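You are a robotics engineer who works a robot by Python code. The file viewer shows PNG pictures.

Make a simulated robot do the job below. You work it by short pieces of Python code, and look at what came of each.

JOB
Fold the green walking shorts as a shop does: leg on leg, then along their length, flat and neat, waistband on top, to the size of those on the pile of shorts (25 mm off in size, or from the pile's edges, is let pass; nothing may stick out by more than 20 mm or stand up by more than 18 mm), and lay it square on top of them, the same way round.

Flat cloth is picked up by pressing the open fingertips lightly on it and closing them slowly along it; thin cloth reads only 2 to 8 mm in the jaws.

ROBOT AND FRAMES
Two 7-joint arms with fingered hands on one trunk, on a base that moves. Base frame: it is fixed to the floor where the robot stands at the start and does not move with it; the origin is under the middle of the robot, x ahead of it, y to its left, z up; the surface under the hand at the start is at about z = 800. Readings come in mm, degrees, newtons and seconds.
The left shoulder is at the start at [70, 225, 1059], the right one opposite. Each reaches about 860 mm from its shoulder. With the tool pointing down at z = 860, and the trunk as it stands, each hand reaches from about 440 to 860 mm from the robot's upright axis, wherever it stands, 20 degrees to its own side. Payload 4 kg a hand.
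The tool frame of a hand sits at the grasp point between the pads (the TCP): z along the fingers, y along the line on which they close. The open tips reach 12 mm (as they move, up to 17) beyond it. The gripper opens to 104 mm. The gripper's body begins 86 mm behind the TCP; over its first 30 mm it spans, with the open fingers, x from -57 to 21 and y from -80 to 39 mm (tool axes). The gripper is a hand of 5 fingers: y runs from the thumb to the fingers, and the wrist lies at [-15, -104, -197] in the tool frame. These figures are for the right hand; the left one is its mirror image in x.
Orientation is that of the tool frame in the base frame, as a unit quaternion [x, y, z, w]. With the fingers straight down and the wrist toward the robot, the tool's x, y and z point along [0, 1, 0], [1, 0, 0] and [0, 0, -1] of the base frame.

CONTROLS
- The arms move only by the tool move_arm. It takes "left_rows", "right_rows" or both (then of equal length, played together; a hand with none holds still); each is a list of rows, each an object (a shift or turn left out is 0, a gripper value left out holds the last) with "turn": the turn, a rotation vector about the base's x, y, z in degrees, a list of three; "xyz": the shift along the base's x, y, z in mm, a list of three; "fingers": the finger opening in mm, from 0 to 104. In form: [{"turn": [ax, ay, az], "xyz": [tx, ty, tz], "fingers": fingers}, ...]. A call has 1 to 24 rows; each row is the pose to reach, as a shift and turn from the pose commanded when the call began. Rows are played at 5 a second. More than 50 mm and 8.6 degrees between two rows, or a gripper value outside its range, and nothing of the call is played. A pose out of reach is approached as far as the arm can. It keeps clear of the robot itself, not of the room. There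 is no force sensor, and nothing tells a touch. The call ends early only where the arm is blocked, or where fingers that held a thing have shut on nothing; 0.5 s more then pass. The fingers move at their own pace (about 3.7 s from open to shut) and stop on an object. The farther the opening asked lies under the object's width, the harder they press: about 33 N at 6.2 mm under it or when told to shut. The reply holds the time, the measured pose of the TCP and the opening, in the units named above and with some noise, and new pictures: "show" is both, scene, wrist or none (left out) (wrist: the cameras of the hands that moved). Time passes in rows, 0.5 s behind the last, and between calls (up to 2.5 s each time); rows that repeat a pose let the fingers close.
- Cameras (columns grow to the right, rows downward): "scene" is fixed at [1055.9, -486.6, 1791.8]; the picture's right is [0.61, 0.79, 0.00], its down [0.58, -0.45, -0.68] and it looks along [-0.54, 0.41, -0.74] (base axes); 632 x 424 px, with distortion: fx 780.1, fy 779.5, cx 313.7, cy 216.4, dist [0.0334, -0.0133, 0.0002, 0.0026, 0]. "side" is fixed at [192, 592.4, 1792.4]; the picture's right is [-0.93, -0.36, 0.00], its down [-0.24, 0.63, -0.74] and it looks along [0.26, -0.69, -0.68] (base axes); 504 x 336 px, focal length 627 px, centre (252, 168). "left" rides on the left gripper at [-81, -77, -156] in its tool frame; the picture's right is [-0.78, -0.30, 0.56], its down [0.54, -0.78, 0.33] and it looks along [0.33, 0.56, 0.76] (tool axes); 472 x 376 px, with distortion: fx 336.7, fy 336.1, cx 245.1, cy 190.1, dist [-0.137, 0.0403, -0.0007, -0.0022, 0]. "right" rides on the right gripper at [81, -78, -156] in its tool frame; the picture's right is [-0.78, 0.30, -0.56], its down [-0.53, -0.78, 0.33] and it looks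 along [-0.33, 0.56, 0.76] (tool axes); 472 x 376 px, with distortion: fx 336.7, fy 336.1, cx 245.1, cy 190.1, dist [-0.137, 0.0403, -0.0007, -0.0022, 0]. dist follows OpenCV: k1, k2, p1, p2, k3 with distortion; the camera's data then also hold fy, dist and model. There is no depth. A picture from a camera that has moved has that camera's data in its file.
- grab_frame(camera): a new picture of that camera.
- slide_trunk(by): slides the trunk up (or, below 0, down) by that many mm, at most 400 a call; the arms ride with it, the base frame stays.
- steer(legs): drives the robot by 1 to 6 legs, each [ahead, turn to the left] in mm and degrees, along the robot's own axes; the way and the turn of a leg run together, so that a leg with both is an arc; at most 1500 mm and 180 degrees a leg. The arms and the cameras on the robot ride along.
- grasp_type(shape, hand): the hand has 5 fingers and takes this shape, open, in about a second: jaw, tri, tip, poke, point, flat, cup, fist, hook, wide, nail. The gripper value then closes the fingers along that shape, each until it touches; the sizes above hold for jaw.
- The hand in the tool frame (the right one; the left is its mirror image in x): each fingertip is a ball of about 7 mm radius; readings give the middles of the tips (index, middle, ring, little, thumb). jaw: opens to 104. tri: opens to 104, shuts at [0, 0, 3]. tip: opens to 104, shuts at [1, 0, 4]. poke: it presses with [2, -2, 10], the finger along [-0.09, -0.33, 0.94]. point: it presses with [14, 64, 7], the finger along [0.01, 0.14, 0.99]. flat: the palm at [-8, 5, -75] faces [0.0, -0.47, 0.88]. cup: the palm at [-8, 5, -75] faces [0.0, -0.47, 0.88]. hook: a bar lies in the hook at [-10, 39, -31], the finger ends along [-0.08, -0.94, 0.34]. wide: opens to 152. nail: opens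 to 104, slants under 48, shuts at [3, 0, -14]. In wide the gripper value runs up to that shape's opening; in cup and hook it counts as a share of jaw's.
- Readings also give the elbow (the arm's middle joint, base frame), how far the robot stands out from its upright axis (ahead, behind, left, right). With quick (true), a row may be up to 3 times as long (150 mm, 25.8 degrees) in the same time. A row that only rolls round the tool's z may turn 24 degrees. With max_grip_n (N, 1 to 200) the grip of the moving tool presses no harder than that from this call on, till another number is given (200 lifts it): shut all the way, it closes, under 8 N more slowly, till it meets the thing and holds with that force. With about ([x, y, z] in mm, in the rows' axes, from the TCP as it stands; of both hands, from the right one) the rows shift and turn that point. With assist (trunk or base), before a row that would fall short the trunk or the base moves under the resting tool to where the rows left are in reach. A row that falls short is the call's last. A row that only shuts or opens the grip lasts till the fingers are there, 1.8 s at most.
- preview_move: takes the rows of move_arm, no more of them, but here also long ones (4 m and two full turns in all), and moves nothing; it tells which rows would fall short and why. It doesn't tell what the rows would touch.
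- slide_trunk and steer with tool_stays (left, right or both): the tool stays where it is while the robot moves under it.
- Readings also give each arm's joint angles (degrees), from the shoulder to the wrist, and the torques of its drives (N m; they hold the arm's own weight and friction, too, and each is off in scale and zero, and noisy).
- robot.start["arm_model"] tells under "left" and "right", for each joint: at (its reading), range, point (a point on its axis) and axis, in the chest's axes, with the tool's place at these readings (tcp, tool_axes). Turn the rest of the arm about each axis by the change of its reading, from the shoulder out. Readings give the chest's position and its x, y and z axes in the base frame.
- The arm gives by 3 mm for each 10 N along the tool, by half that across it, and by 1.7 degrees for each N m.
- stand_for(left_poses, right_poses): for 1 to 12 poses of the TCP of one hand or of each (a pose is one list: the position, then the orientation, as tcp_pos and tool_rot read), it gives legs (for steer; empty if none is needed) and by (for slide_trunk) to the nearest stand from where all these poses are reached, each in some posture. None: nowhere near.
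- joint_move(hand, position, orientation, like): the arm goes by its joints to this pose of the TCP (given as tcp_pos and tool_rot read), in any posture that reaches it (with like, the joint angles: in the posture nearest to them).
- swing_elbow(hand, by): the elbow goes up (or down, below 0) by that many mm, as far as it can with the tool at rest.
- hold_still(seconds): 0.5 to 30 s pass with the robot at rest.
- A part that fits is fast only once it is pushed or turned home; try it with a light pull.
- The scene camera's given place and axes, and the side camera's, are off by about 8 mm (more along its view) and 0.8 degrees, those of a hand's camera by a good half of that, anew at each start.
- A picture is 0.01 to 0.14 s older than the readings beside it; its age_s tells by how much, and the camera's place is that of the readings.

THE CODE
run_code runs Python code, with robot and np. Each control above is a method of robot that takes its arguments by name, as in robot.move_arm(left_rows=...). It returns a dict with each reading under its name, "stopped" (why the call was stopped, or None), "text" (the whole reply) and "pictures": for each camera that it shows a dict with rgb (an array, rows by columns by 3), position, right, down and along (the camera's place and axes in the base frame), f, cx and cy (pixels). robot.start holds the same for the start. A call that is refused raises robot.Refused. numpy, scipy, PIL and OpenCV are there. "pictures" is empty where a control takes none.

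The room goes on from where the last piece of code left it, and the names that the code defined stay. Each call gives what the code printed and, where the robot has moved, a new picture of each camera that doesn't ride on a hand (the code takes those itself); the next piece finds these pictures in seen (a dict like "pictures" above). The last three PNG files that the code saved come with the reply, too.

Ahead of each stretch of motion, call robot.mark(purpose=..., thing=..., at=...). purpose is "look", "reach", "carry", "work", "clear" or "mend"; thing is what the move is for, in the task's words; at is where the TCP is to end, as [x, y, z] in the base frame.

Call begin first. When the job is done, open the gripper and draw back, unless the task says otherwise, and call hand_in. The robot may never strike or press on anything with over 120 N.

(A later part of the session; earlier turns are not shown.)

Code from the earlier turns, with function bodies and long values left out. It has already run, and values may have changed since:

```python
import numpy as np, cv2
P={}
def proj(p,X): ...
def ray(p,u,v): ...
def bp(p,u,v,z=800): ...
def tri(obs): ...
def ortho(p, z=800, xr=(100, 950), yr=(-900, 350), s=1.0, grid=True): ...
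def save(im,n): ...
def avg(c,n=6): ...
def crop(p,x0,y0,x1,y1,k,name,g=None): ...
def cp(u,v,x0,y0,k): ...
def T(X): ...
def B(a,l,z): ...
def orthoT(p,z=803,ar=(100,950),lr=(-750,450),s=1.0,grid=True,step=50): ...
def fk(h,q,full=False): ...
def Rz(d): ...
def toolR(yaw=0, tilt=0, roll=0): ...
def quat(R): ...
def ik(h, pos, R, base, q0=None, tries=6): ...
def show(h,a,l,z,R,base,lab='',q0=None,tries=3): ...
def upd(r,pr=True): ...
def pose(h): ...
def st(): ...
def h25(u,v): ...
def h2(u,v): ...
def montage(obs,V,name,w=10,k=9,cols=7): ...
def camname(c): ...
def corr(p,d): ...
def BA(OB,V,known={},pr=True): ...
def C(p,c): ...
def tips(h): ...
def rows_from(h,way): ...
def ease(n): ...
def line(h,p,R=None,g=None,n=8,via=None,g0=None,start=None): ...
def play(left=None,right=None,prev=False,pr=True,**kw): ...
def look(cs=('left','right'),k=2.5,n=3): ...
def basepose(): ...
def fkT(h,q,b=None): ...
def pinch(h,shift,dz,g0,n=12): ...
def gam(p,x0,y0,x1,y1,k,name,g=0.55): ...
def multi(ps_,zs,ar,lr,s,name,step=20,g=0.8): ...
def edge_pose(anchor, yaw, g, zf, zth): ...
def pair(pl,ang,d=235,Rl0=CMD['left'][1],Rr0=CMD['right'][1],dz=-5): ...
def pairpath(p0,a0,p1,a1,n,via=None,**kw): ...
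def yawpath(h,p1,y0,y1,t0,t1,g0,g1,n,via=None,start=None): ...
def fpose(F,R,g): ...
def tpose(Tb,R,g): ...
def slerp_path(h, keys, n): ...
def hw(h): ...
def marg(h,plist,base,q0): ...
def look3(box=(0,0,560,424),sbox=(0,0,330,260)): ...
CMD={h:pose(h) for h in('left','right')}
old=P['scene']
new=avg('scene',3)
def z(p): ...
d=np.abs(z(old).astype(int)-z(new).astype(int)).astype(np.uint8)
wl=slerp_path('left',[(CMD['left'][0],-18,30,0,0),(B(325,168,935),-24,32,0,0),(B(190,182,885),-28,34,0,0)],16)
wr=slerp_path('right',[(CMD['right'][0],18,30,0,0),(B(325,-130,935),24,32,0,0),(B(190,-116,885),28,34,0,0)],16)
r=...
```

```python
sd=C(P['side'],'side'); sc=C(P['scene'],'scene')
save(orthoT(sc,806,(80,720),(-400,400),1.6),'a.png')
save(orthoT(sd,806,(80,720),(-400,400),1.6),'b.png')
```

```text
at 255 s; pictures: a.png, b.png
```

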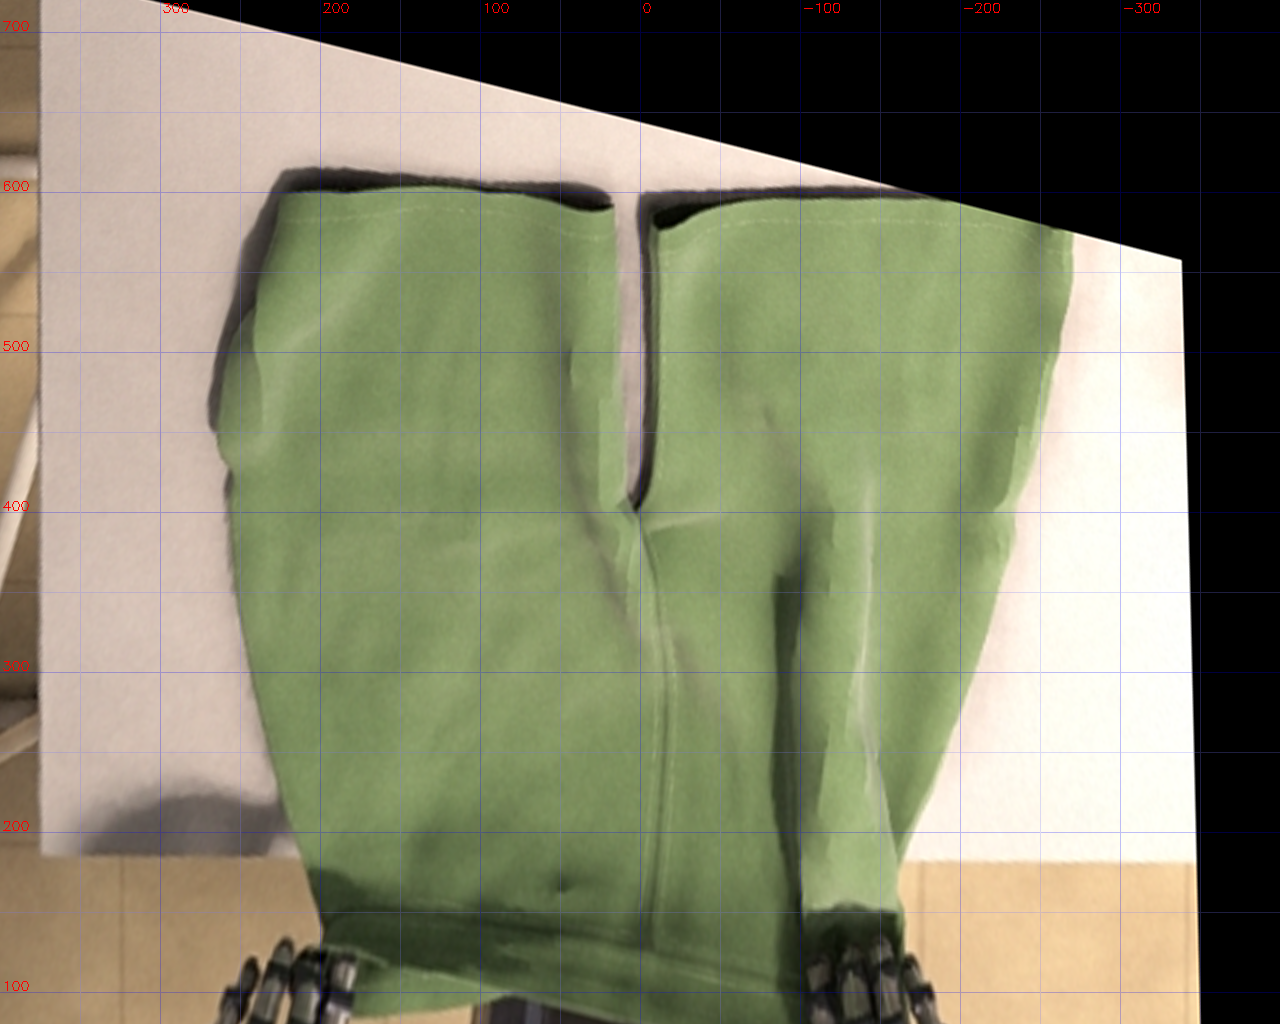

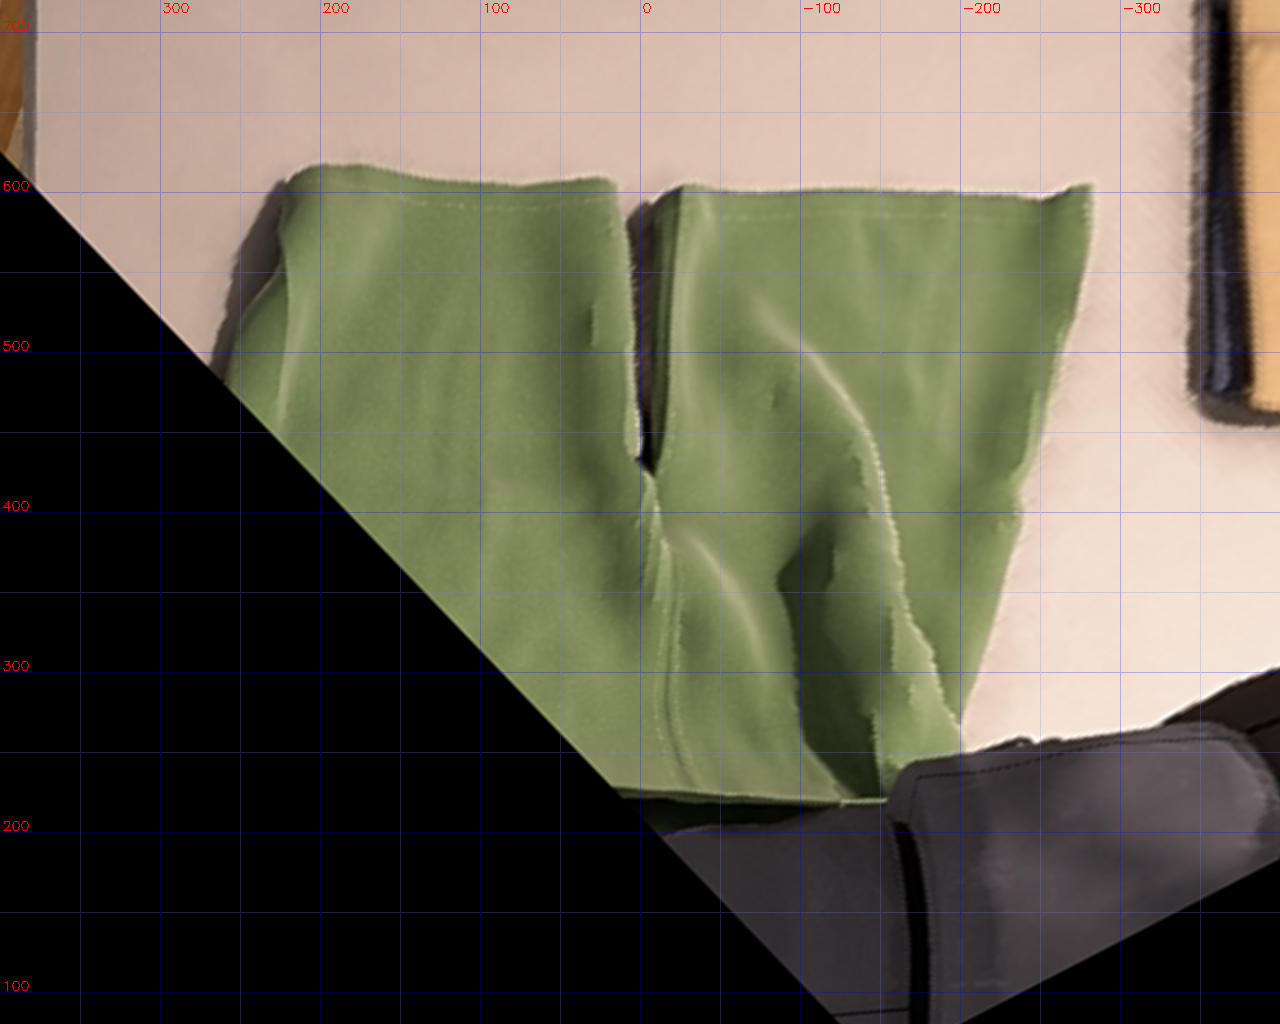

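```python
wl=slerp_path('left',[(CMD['left'][0],-28,34,0,0),(B(176,184,850),-24,40,0,0),(B(166,184,824),-20,45,0,0)],6)
wr=slerp_path('right',[(CMD['right'][0],28,34,0,0),(B(176,-114,850),24,40,0,0),(B(166,-114,824),20,45,0,0)],6)
wl+=slerp_path('left',[(B(166,184,824),-20,45,0,0),(B(162,185,824),-20,45,0,25),(B(150,188,826),-20,45,0,45),(B(100,200,850),-24,40,0,55)],12)
wr+=slerp_path('right',[(B(166,-114,824),20,45,0,0),(B(162,-116,824),20,45,0,25),(B(150,-122,826),20,45,0,45),(B(100,-140,850),24,40,0,55)],12)
r=play(left=wl,right=wr,prev=True)
if 'every row' in r['text']:
    robot.mark(purpose='clear',thing='green walking shorts',at=list(wr[-1][0]))
    r=play(left=wl,right=wr); look3(sbox=(60,100,460,336))
```

```text
every row is in reach
left fingertips at the last pose, as now bent (base frame): [[177.0, 129.0, 855.0], [178.0, 152.0, 849.0], [193.0, 162.0, 850.0], [199.0, 178.0, 861.0], [168.0, 140.0, 854.0]]
right fingertips at the last pose, as now bent (base frame): [[49.0, -161.0, 854.0], [43.0, -180.0, 851.0], [39.0, -195.0, 852.0], [33.0, -210.0, 862.0], [38.0, -167.0, 851.0]]
t 260.5 stopped None chest [-124.5   24.3 1416.3] hd -20.4
  left [100.9 199.7 849.9] y [ 0.7  -0.31  0.64] z [ 0.59 -0.26 -0.77] gap 54.0 q [ -36.   41.  -56.   84. -112.  -73.  145.] tq [-4.4, 5.52, 0.29, 3.57, -0.59, -0.82, 0.03] elb [ -42.  452. 1200.]
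  right [  99.6 -140.1  850.5] y [0.7  0.31 0.65] z [ 0.59  0.26 -0.76] gap 53.6 q [  12.   43.  -97.   89. -107.  -49.  139.] tq [4.18, 4.86, 1.07, 4.4, -0.58, -0.94, 0.0] elb [-166. -426. 1167.]
at 261 s; pictures: scene, side, a.png, b.png, c.png
```

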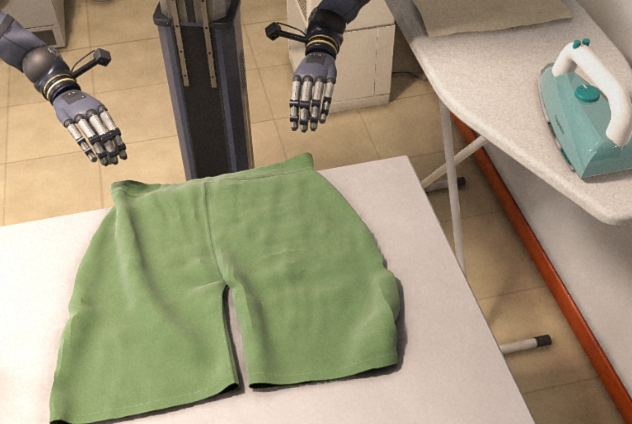

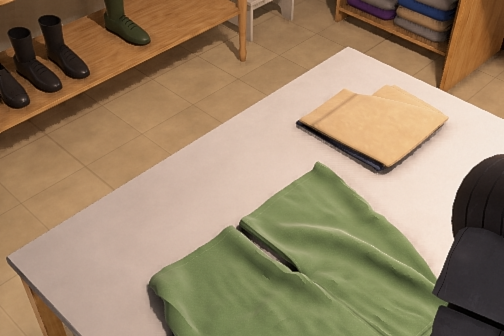

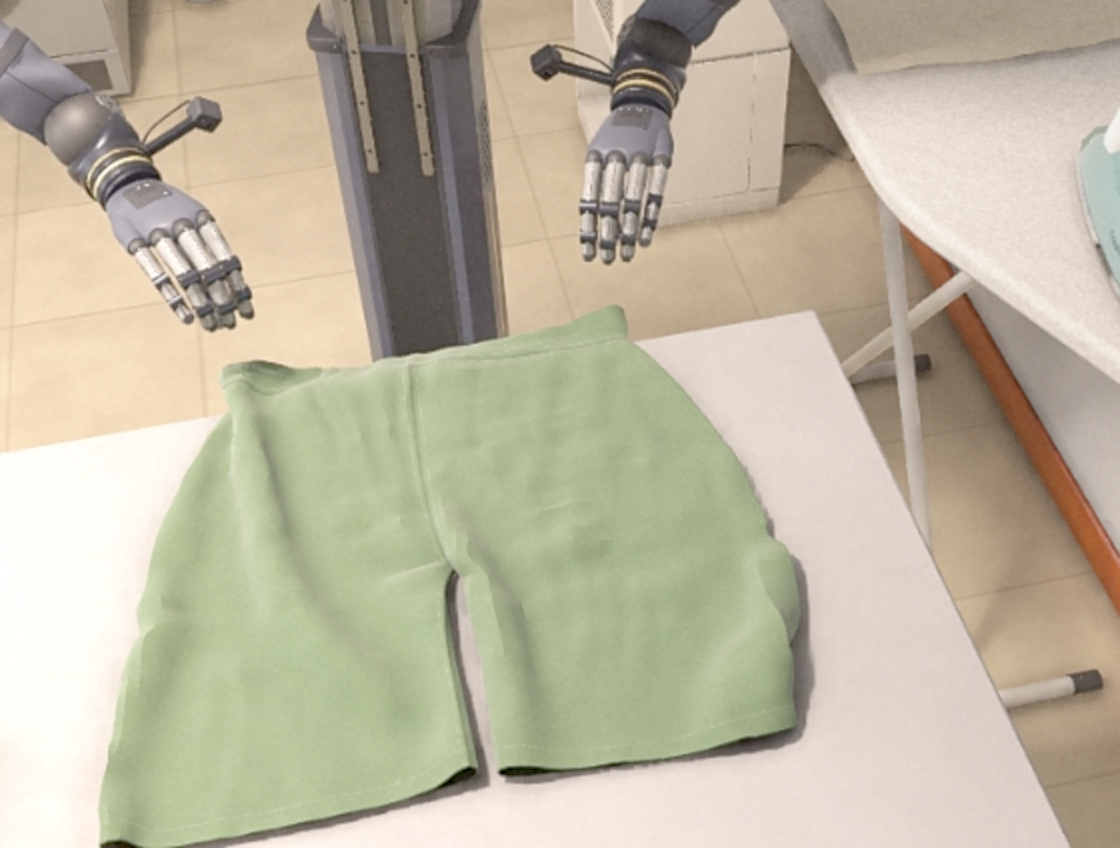

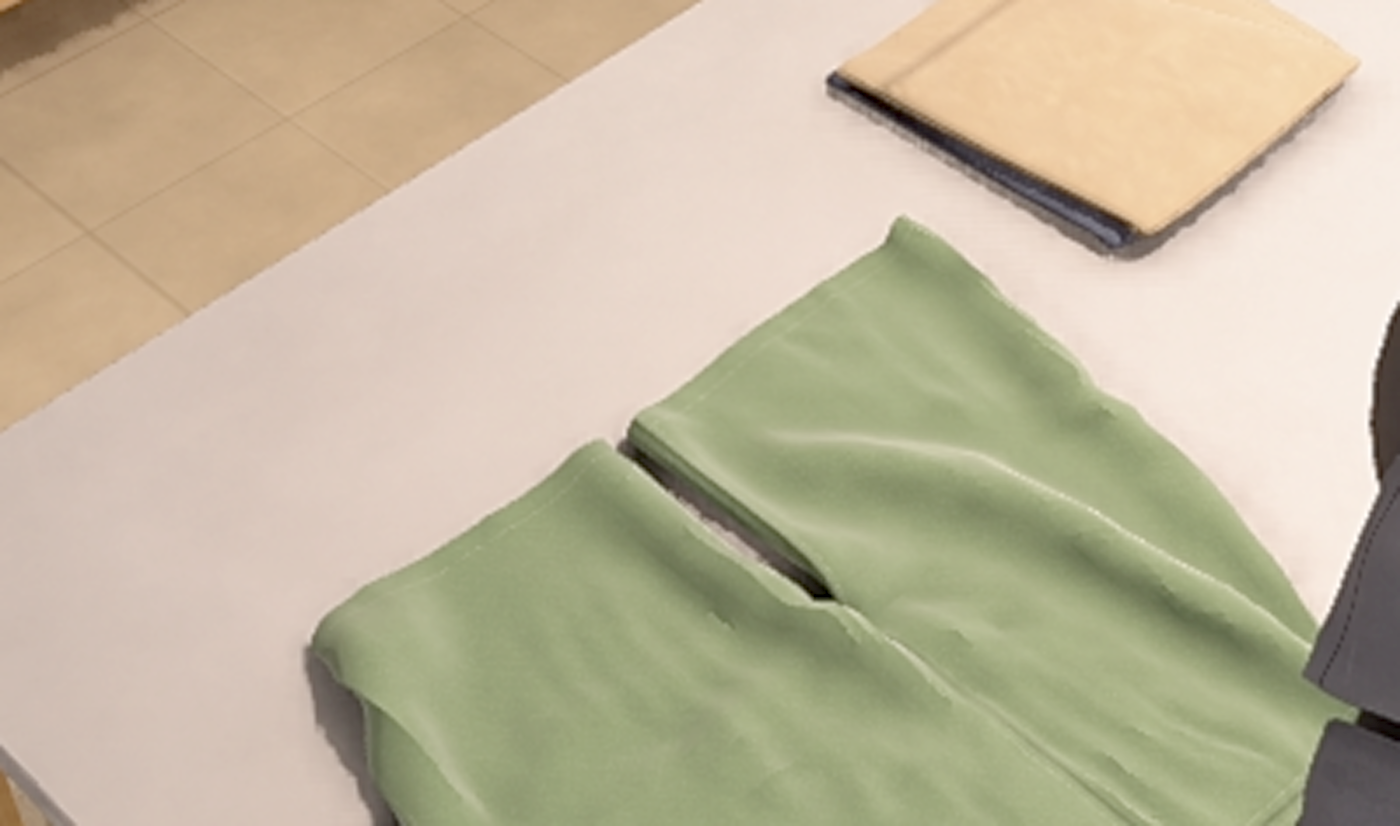

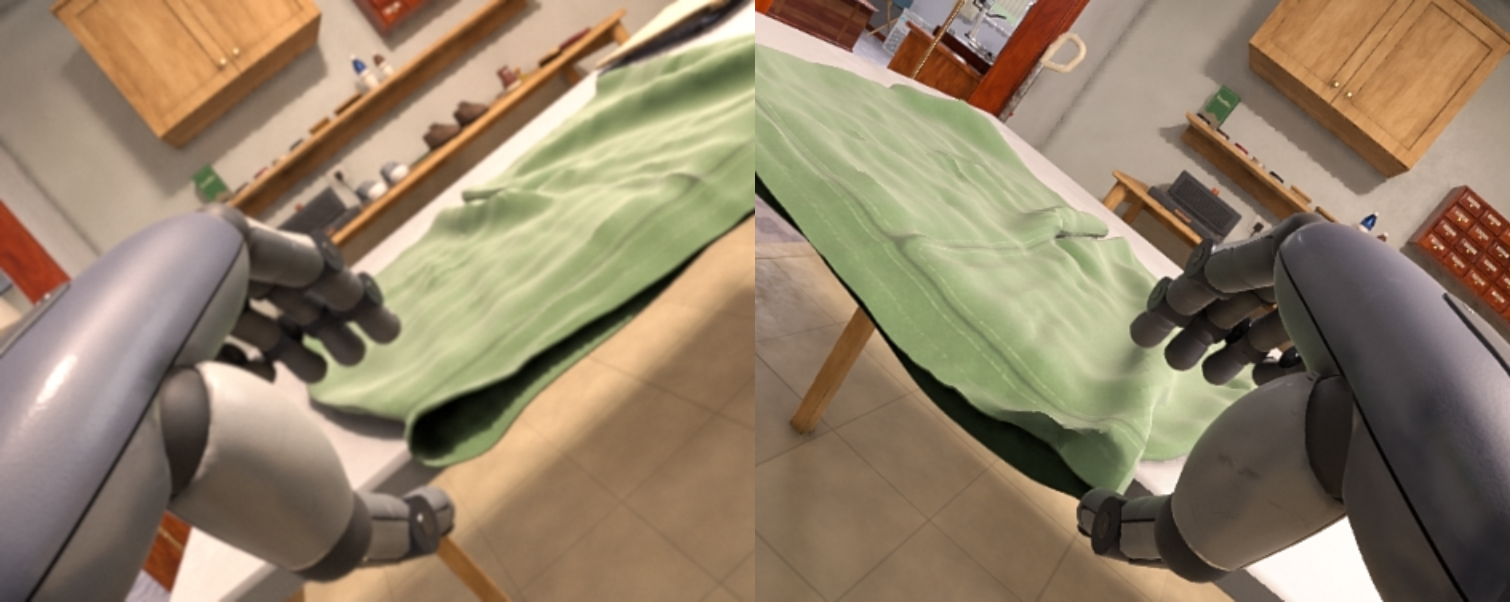

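```python
for c in P: P[c]=avg(c,3)
sd=C(P['side'],'side'); sc=C(P['scene'],'scene')
save(orthoT(sc,806,(80,720),(-400,400),1.6),'a.png')
gam(P['right'],120,150,420,376,4.5,'b.png',0.75)
gam(P['left'],150,130,450,356,4.5,'c.png',0.75)
```

```text
at 261 s; pictures: a.png, b.png, c.png
```

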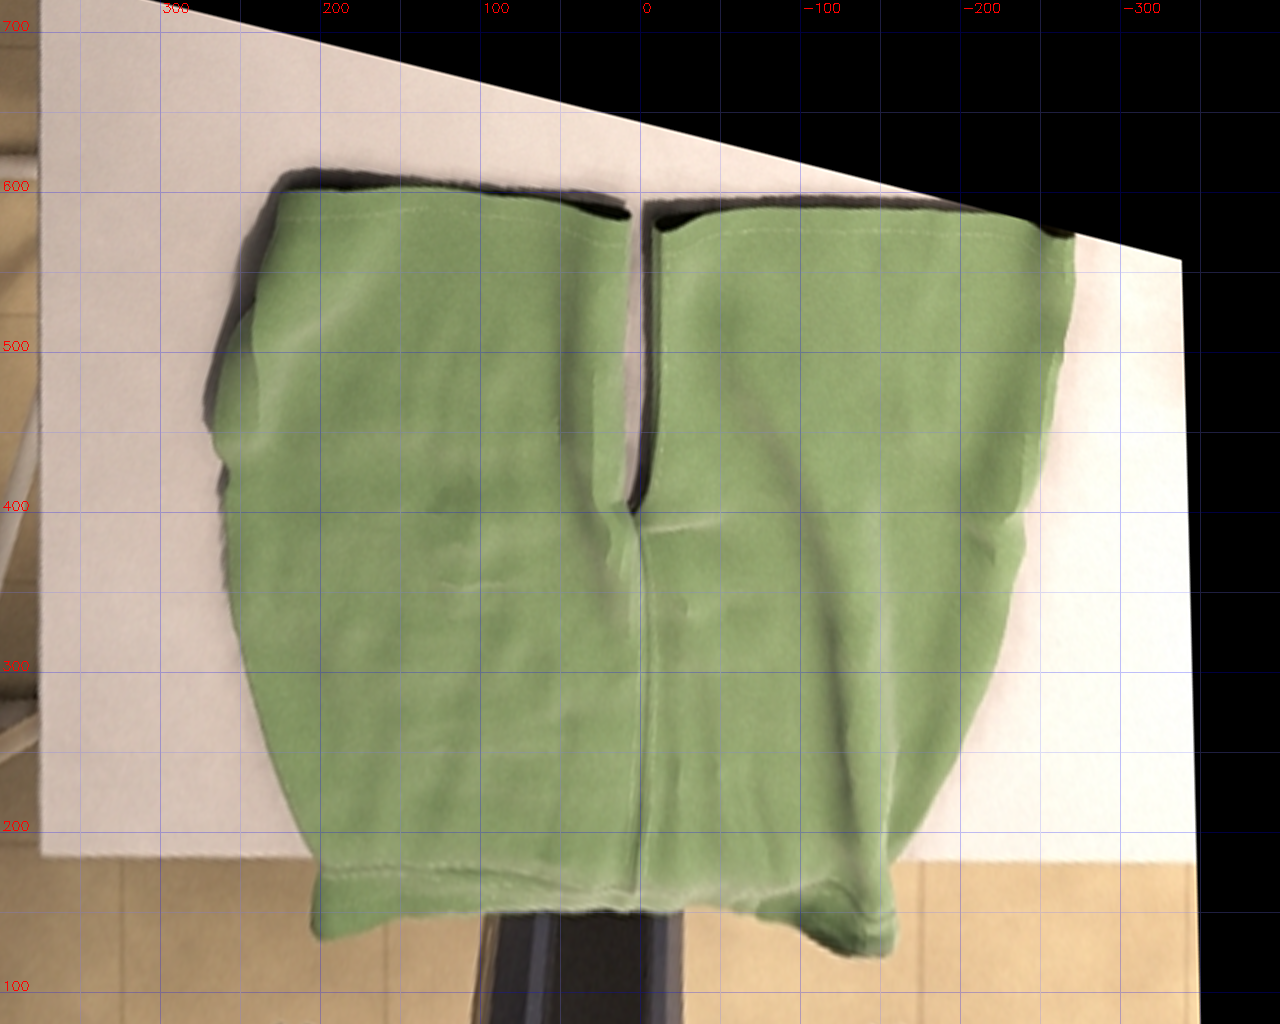

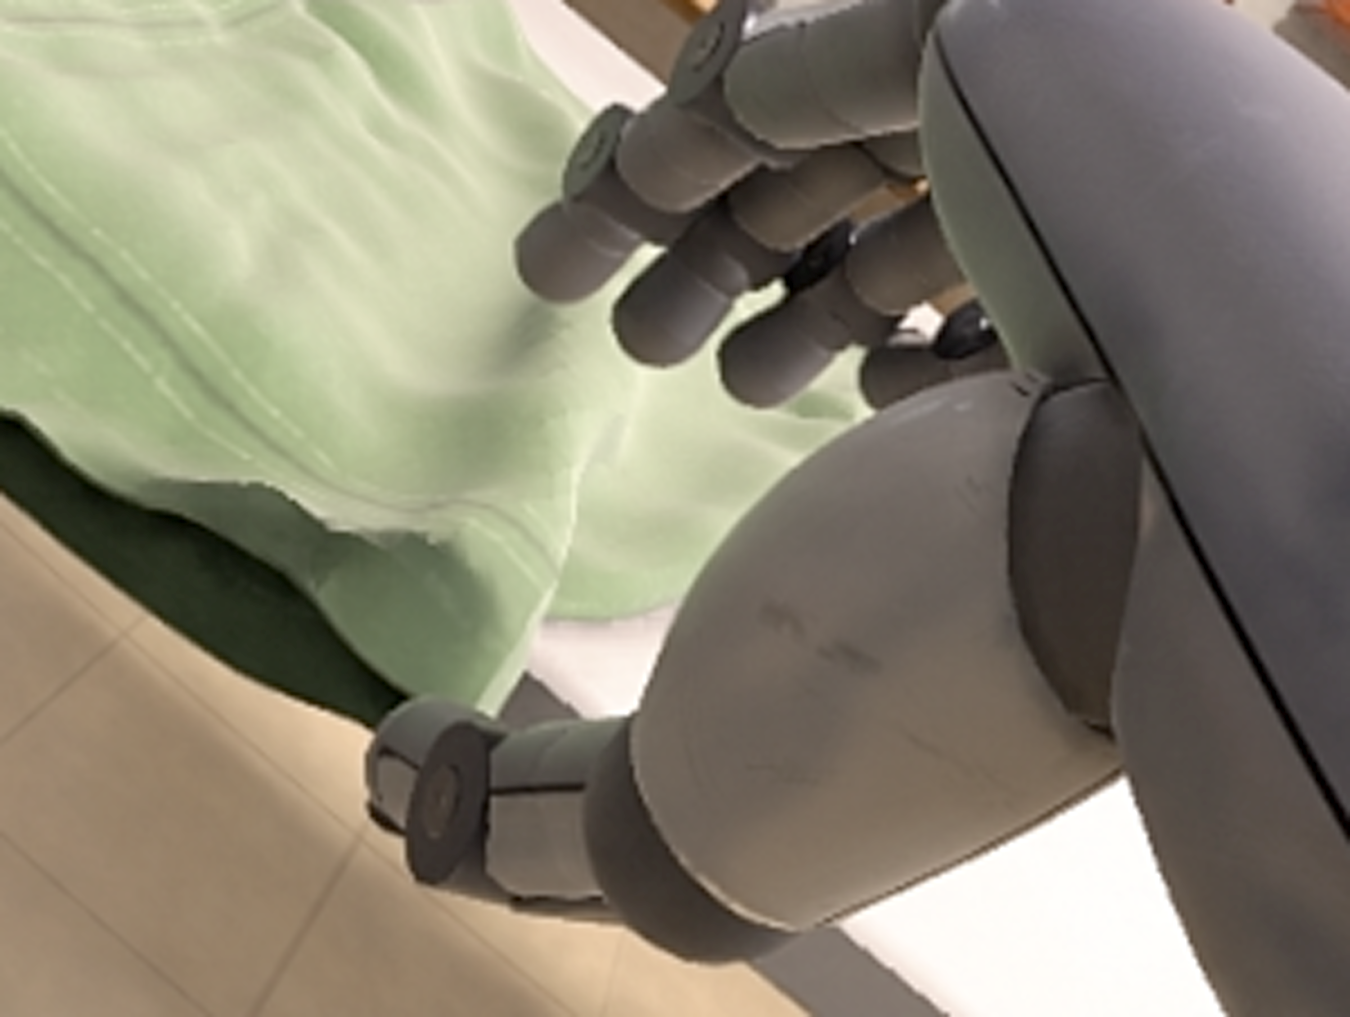

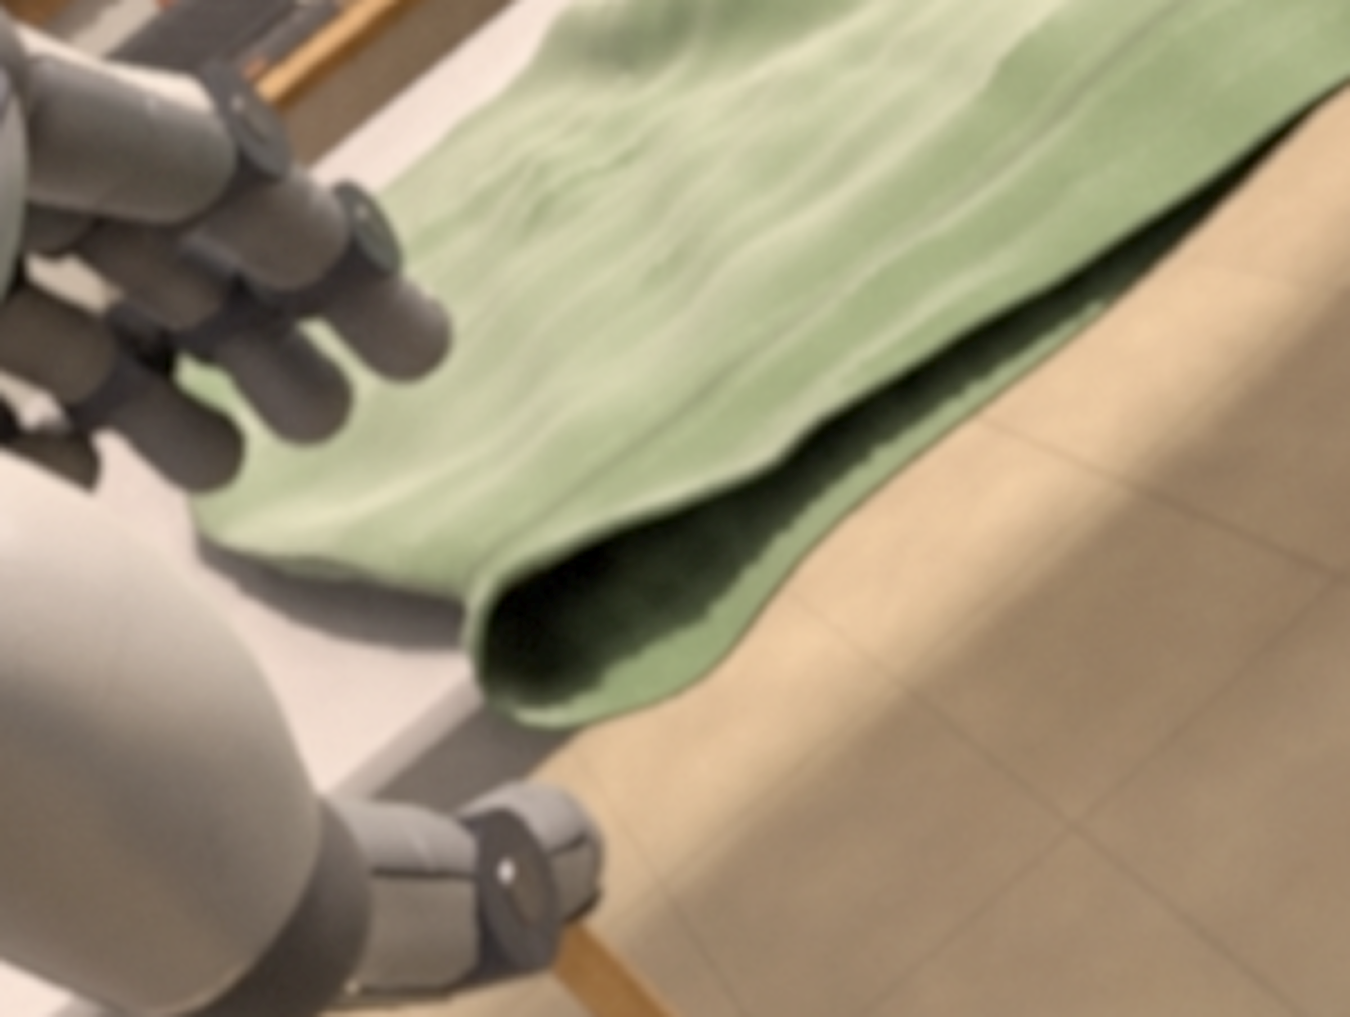

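```python
rc=C(P['right'],'right'); lc=C(P['left'],'left')
gam(P['scene'],80,140,340,260,5,'a.png',0.8)
def rcp(u,v): return (120+u/4.5-.4,150+v/4.5-.4)
def lcp(u,v): return (150+u/4.5-.4,130+v/4.5-.4)
for nm,uv in dict(top0=(0,410),top1=(150,505),top2=(300,590),top3=(400,690),bot0=(0,500),bot1=(250,690),bot2=(370,725),side=(480,705),seamtop=(500,510)).items():
    print(nm,[tuple(np.round(T(bp(rc,*rcp(*uv),z))).astype(int)) for z in (770,790,810,830)])
for nm,uv in dict(top=(600,540),left=(470,630),bot=(550,722),bot2=(700,680),top2=(780,460)).items():
    print('L',nm,[tuple(np.round(T(bp(lc,*lcp(*uv),z))).astype(int)) for z in (770,790,810,830)])
for uv in ((113,184),(128,181),(150,185),(312,154),(300,155)):
    print('S',uv,[tuple(np.round(T(bp(sc,*uv,z))).astype(int)) for z in (770,790,810,830)])
print(np.round(T(rc['position'])),np.round(T(lc['position'])))
```

```text
top0 [(np.int64(158), np.int64(-62), np.int64(770)), (np.int64(127), np.int64(-71), np.int64(790)), (np.int64(96), np.int64(-80), np.int64(810)), (np.int64(65), np.int64(-89), np.int64(830))]
top1 [(np.int64(167), np.int64(-93), np.int64(770)), (np.int64(135), np.int64(-98), np.int64(790)), (np.int64(103), np.int64(-102), np.int64(810)), (np.int64(71), np.int64(-107), np.int64(830))]
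top2 [(np.int64(179), np.int64(-124), np.int64(770)), (np.int64(146), np.int64(-124), np.int64(790)), (np.int64(112), np.int64(-125), np.int64(810)), (np.int64(78), np.int64(-126), np.int64(830))]
top3 [(np.int64(175), np.int64(-150), np.int64(770)), (np.int64(142), np.int64(-147), np.int64(790)), (np.int64(109), np.int64(-145), np.int64(810)), (np.int64(76), np.int64(-142), np.int64(830))]
bot0 [(np.int64(138), np.int64(-77), np.int64(770)), (np.int64(110), np.int64(-84), np.int64(790)), (np.int64(81), np.int64(-91), np.int64(810)), (np.int64(53), np.int64(-97), np.int64(830))]
bot1 [(np.int64(144), np.int64(-129), np.int64(770)), (np.int64(115), np.int64(-129), np.int64(790)), (np.int64(86), np.int64(-129), np.int64(810)), (np.int64(57), np.int64(-129), np.int64(830))]
bot2 [(np.int64(160), np.int64(-149), np.int64(770)), (np.int64(129), np.int64(-147), np.int64(790)), (np.int64(98), np.int64(-144), np.int64(810)), (np.int64(67), np.int64(-141), np.int64(830))]
side [(np.int64(190), np.int64(-165), np.int64(770)), (np.int64(155), np.int64(-160), np.int64(790)), (np.int64(120), np.int64(-156), np.int64(810)), (np.int64(85), np.int64(-151), np.int64(830))]
seamtop [(np.int64(269), np.int64(-147), np.int64(770)), (np.int64(223), np.int64(-145), np.int64(790)), (np.int64(178), np.int64(-142), np.int64(810)), (np.int64(133), np.int64(-140), np.int64(830))]
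L top [(np.int64(249), np.int64(175), np.int64(770)), (np.int64(206), np.int64(177), np.int64(790)), (np.int64(163), np.int64(179), np.int64(810)), (np.int64(119), np.int64(180), np.int64(830))]
L left [(np.int64(258), np.int64(212), np.int64(770)), (np.int64(213), np.int64(209), np.int64(790)), (np.int64(169), np.int64(205), np.int64(810)), (np.int64(124), np.int64(202), np.int64(830))]
L bot [(np.int64(199), np.int64(208), np.int64(770)), (np.int64(163), np.int64(205), np.int64(790)), (np.int64(126), np.int64(202), np.int64(810)), (np.int64(89), np.int64(200), np.int64(830))]
L bot2 [(np.int64(174), np.int64(180), np.int64(770)), (np.int64(141), np.int64(181), np.int64(790)), (np.int64(108), np.int64(182), np.int64(810)), (np.int64(75), np.int64(183), np.int64(830))]
L top2 [(np.int64(221), np.int64(135), np.int64(770)), (np.int64(181), np.int64(143), np.int64(790)), (np.int64(142), np.int64(150), np.int64(810)), (np.int64(102), np.int64(157), np.int64(830))]
S (113, 184) [(np.int64(89), np.int64(-158), np.int64(770)), (np.int64(110), np.int64(-156), np.int64(790)), (np.int64(131), np.int64(-153), np.int64(810)), (np.int64(152), np.int64(-151), np.int64(830))]
S (128, 181) [(np.int64(89), np.int64(-131), np.int64(770)), (np.int64(109), np.int64(-129), np.int64(790)), (np.int64(130), np.int64(-127), np.int64(810)), (np.int64(151), np.int64(-125), np.int64(830))]
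S (150, 185) [(np.int64(109), np.int64(-92), np.int64(770)), (np.int64(130), np.int64(-91), np.int64(790)), (np.int64(150), np.int64(-90), np.int64(810)), (np.int64(171), np.int64(-89), np.int64(830))]
S (312, 154) [(np.int64(103), np.int64(217), np.int64(770)), (np.int64(124), np.int64(212), np.int64(790)), (np.int64(144), np.int64(207), np.int64(810)), (np.int64(165), np.int64(202), np.int64(830))]
S (300, 155) [(np.int64(100), np.int64(194), np.int64(770)), (np.int64(121), np.int64(189), np.int64(790)), (np.int64(142), np.int64(185), np.int64(810)), (np.int64(162), np.int64(181), np.int64(830))]
[ -77. -129.  923.] [-72. 188. 919.]
at 261 s; pictures: a.png
```

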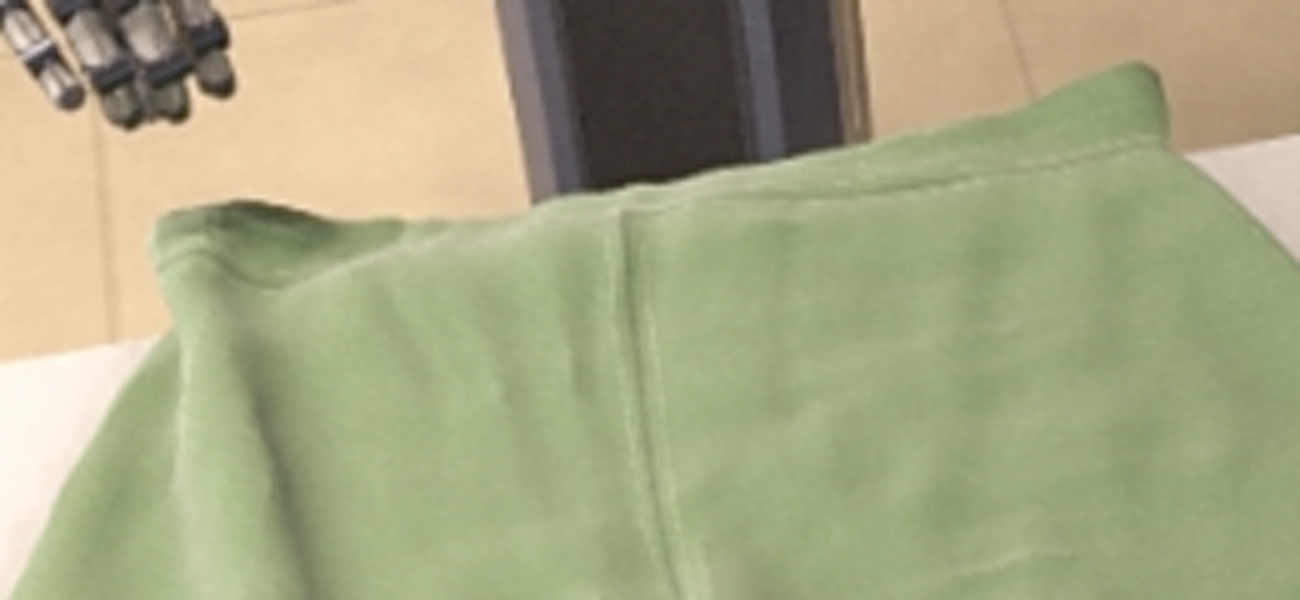

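```python
from scipy.interpolate import PchipInterpolator
def tpath(keys,n,fn=tpose,mix=0.5):
    # keys: (a,l,z,yaw,tilt,roll,gap) of thumb tip (tpose) or fingertips (fpose)
    K=np.array(keys,float); d=np.r_[0,np.cumsum(np.maximum(np.linalg.norm(np.diff(K[:,:3],axis=0),axis=1),np.maximum(2*np.abs(np.diff(K[:,3:6],axis=0)).max(1),2*np.abs(np.diff(K[:,6])))))]
    f=PchipInterpolator(d/d[-1],K,axis=0); out=[]
    for s in mix*np.arange(1,n+1)/n+(1-mix)*ease(n):
        k=f(s); out.append(fn(B(*k[:3]),toolR(*k[3:6]),max(0,k[6])))
    return out
t0=T(CMD['right'][0]+CMD['right'][1]@np.array([0,-(55/2+7.5),3.2])); print(t0)
keys=[(*t0,24,40,0,55),(95,-115,765,25,50,0,80),(135,-92,743,25,55,0,95),(163,-82,752,25,55,0,95),(168,-82,795,25,55,0,95),(180,-92,824,25,55,0,95),(196,-140,828,25,55,0,95),(196,-200,824,25,55,0,95),(185,-250,824,25,55,0,95)]
w=tpath(keys,24,mix=0.7)
for p,R,g in w[::2]: print(np.round(T(p)),np.round(T(p+R@[0,-(g/2+7.5),3])),np.round(T(p+R@[-11,(g/2+7),4])),round(g))
r=play(right=w,prev=True)
```

```text
[  77.3855155  -150.0686172   825.05109144]
[ 102. -132.  838.] [  78. -143.  811.] [ 134. -130.  860.] 60
[ 110. -117.  817.] [  85. -128.  784.] [ 144. -113.  845.] 71
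[ 122. -101.  802.] [  97. -113.  763.] [157. -97. 836.] 81
[149. -86. 791.] [122. -98. 746.] [184. -81. 833.] 93
[183. -72. 794.] [156. -84. 748.] [219. -67. 837.] 95
[192. -70. 821.] [166. -82. 774.] [228. -65. 863.] 95
[200. -73. 860.] [173. -85. 813.] [236. -68. 902.] 95
[214. -94. 873.] [ 187. -106.  827.] [250. -89. 916.] 95
[ 222. -130.  875.] [ 196. -143.  828.] [ 258. -126.  917.] 95
[ 222. -163.  872.] [ 196. -176.  826.] [ 258. -159.  915.] 95
[ 222. -195.  871.] [ 196. -207.  824.] [ 258. -190.  913.] 95
[ 216. -224.  871.] [ 189. -236.  824.] [ 252. -219.  913.] 95
every row is in reach
right fingertips at the last pose, as now bent (base frame): [[124.0, -295.0, 897.0], [124.0, -312.0, 897.0], [122.0, -328.0, 900.0], [114.0, -343.0, 908.0], [84.0, -302.0, 841.0]]
at 261 s; pictures: scene, side
```

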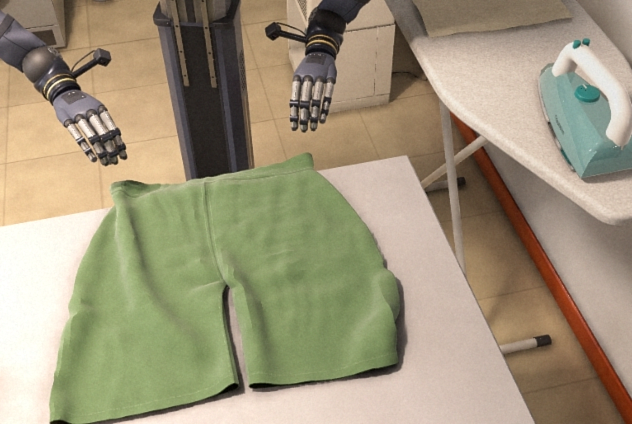

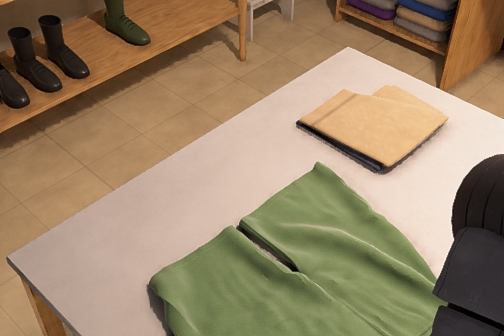

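```python
robot.mark(purpose='mend',thing='green walking shorts (tucked waistband corner)',at=list(w[-1][0]))
r=play(right=w[:14])
P['right']=avg('right',2); P['scene']=avg('scene',2)
gam(P['right'],0,0,472,376,2.5,'a.png',0.7); gam(P['scene'],60,120,340,300,4,'b.png',0.8)
```

```text
t 263.8 stopped None chest [-124.2   24.2 1416.3] hd -20.4
  left [101.1 199.7 849.8] y [ 0.7  -0.31  0.64] z [ 0.59 -0.26 -0.77] gap 54.0 q [ -36.   41.  -56.   84. -112.  -73.  145.] tq [-5.06, 5.2, 0.17, 3.48, -0.63, -0.89, -0.01] elb [ -42.  452. 1200.]
  right [206.9 -80.6 871.2] y [0.52 0.24 0.82] z [ 0.74  0.34 -0.57] gap 96.6 q [  18.   27.  -96.   73. -114.  -56.  149.] tq [5.94, 0.69, 1.55, 4.19, -0.67, -1.15, 0.04] elb [ -98. -366. 1127.]
at 264 s; pictures: scene, side, a.png, b.png
```

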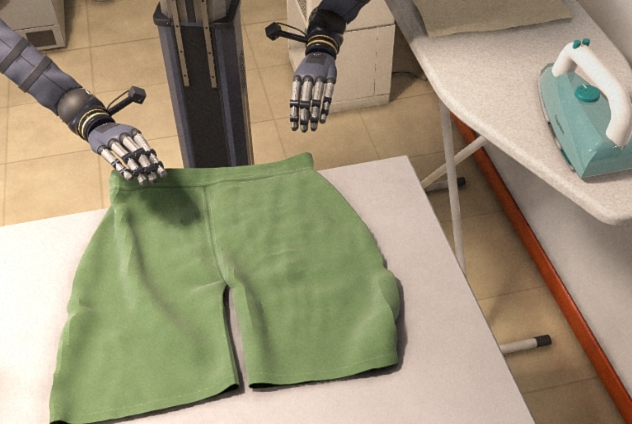

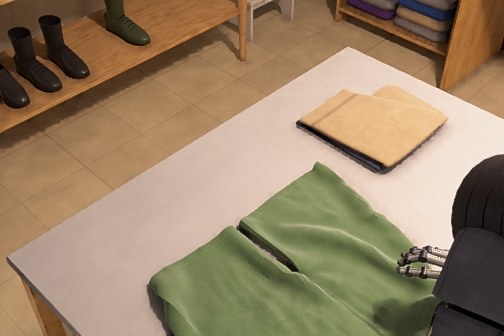

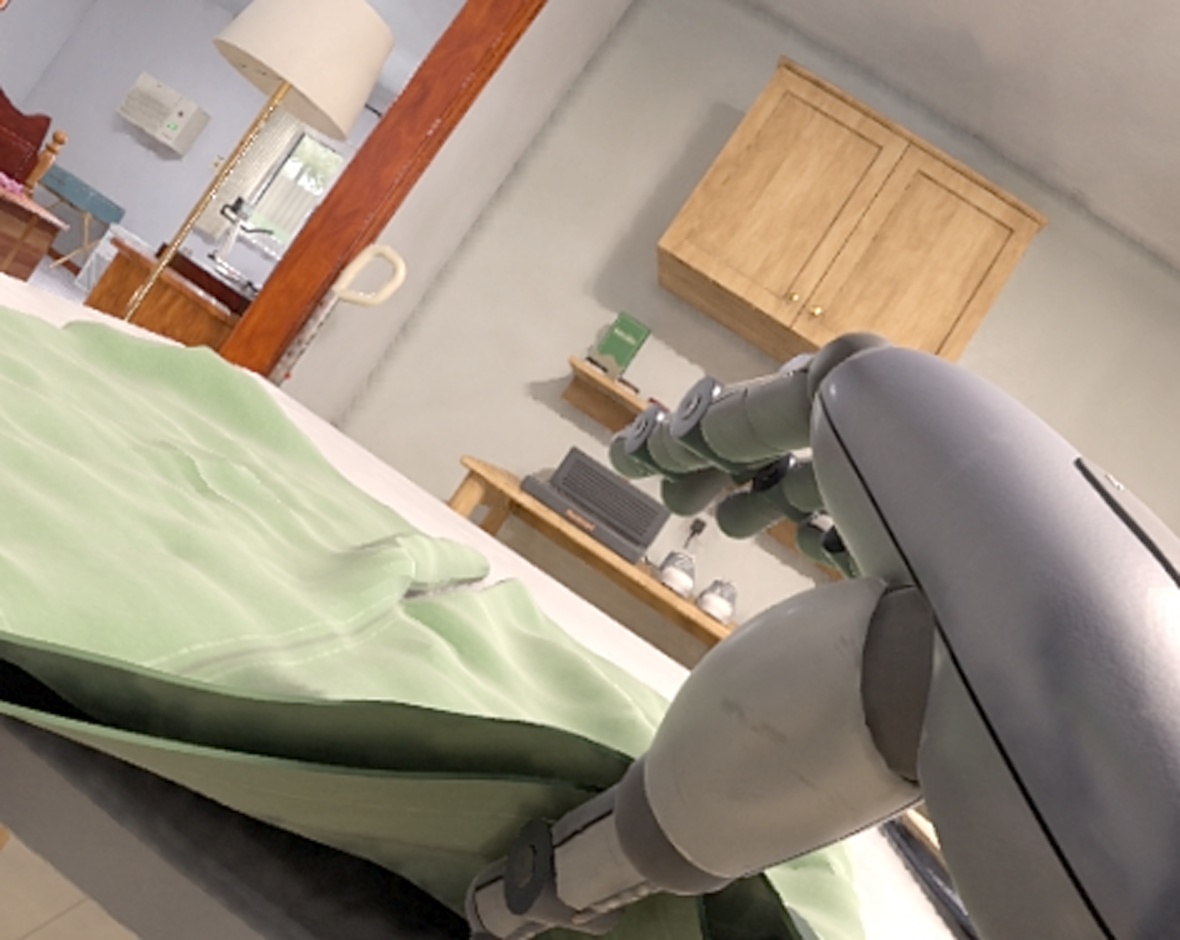

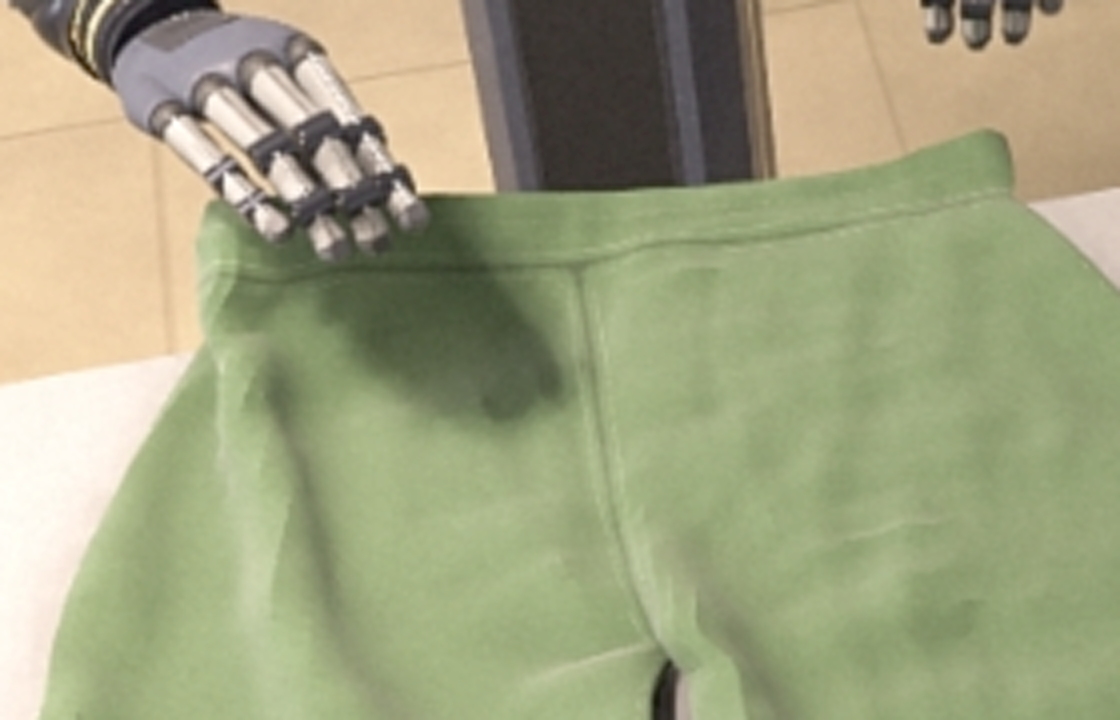

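```python
r=play(right=w[14:])
P['right']=avg('right',2); P['scene']=avg('scene',2)
gam(P['right'],0,0,472,376,2.5,'a.png',0.7); save(orthoT(C(P['scene'],'scene'),806,(80,720),(-400,400),1.6),'b.png')
```

```text
t 266.3 stopped None chest [-124.4   24.  1416.3] hd -20.4
  left [100.9 199.6 849.9] y [ 0.7  -0.31  0.64] z [ 0.59 -0.26 -0.77] gap 54.0 q [ -36.   41.  -56.   84. -112.  -73.  145.] tq [-4.77, 5.03, 0.14, 3.36, -0.64, -0.9, 0.01] elb [ -42.  452. 1200.]
  right [ 210.3 -238.2  871.6] y [0.52 0.24 0.82] z [ 0.74  0.34 -0.57] gap 94.3 q [  26.   39. -100.   67. -120.  -63.  170.] tq [7.36, 6.45, 1.93, 2.52, -0.26, -1.24, 0.06] elb [ -99. -433. 1174.]
at 266 s; pictures: scene, side, a.png, b.png
```

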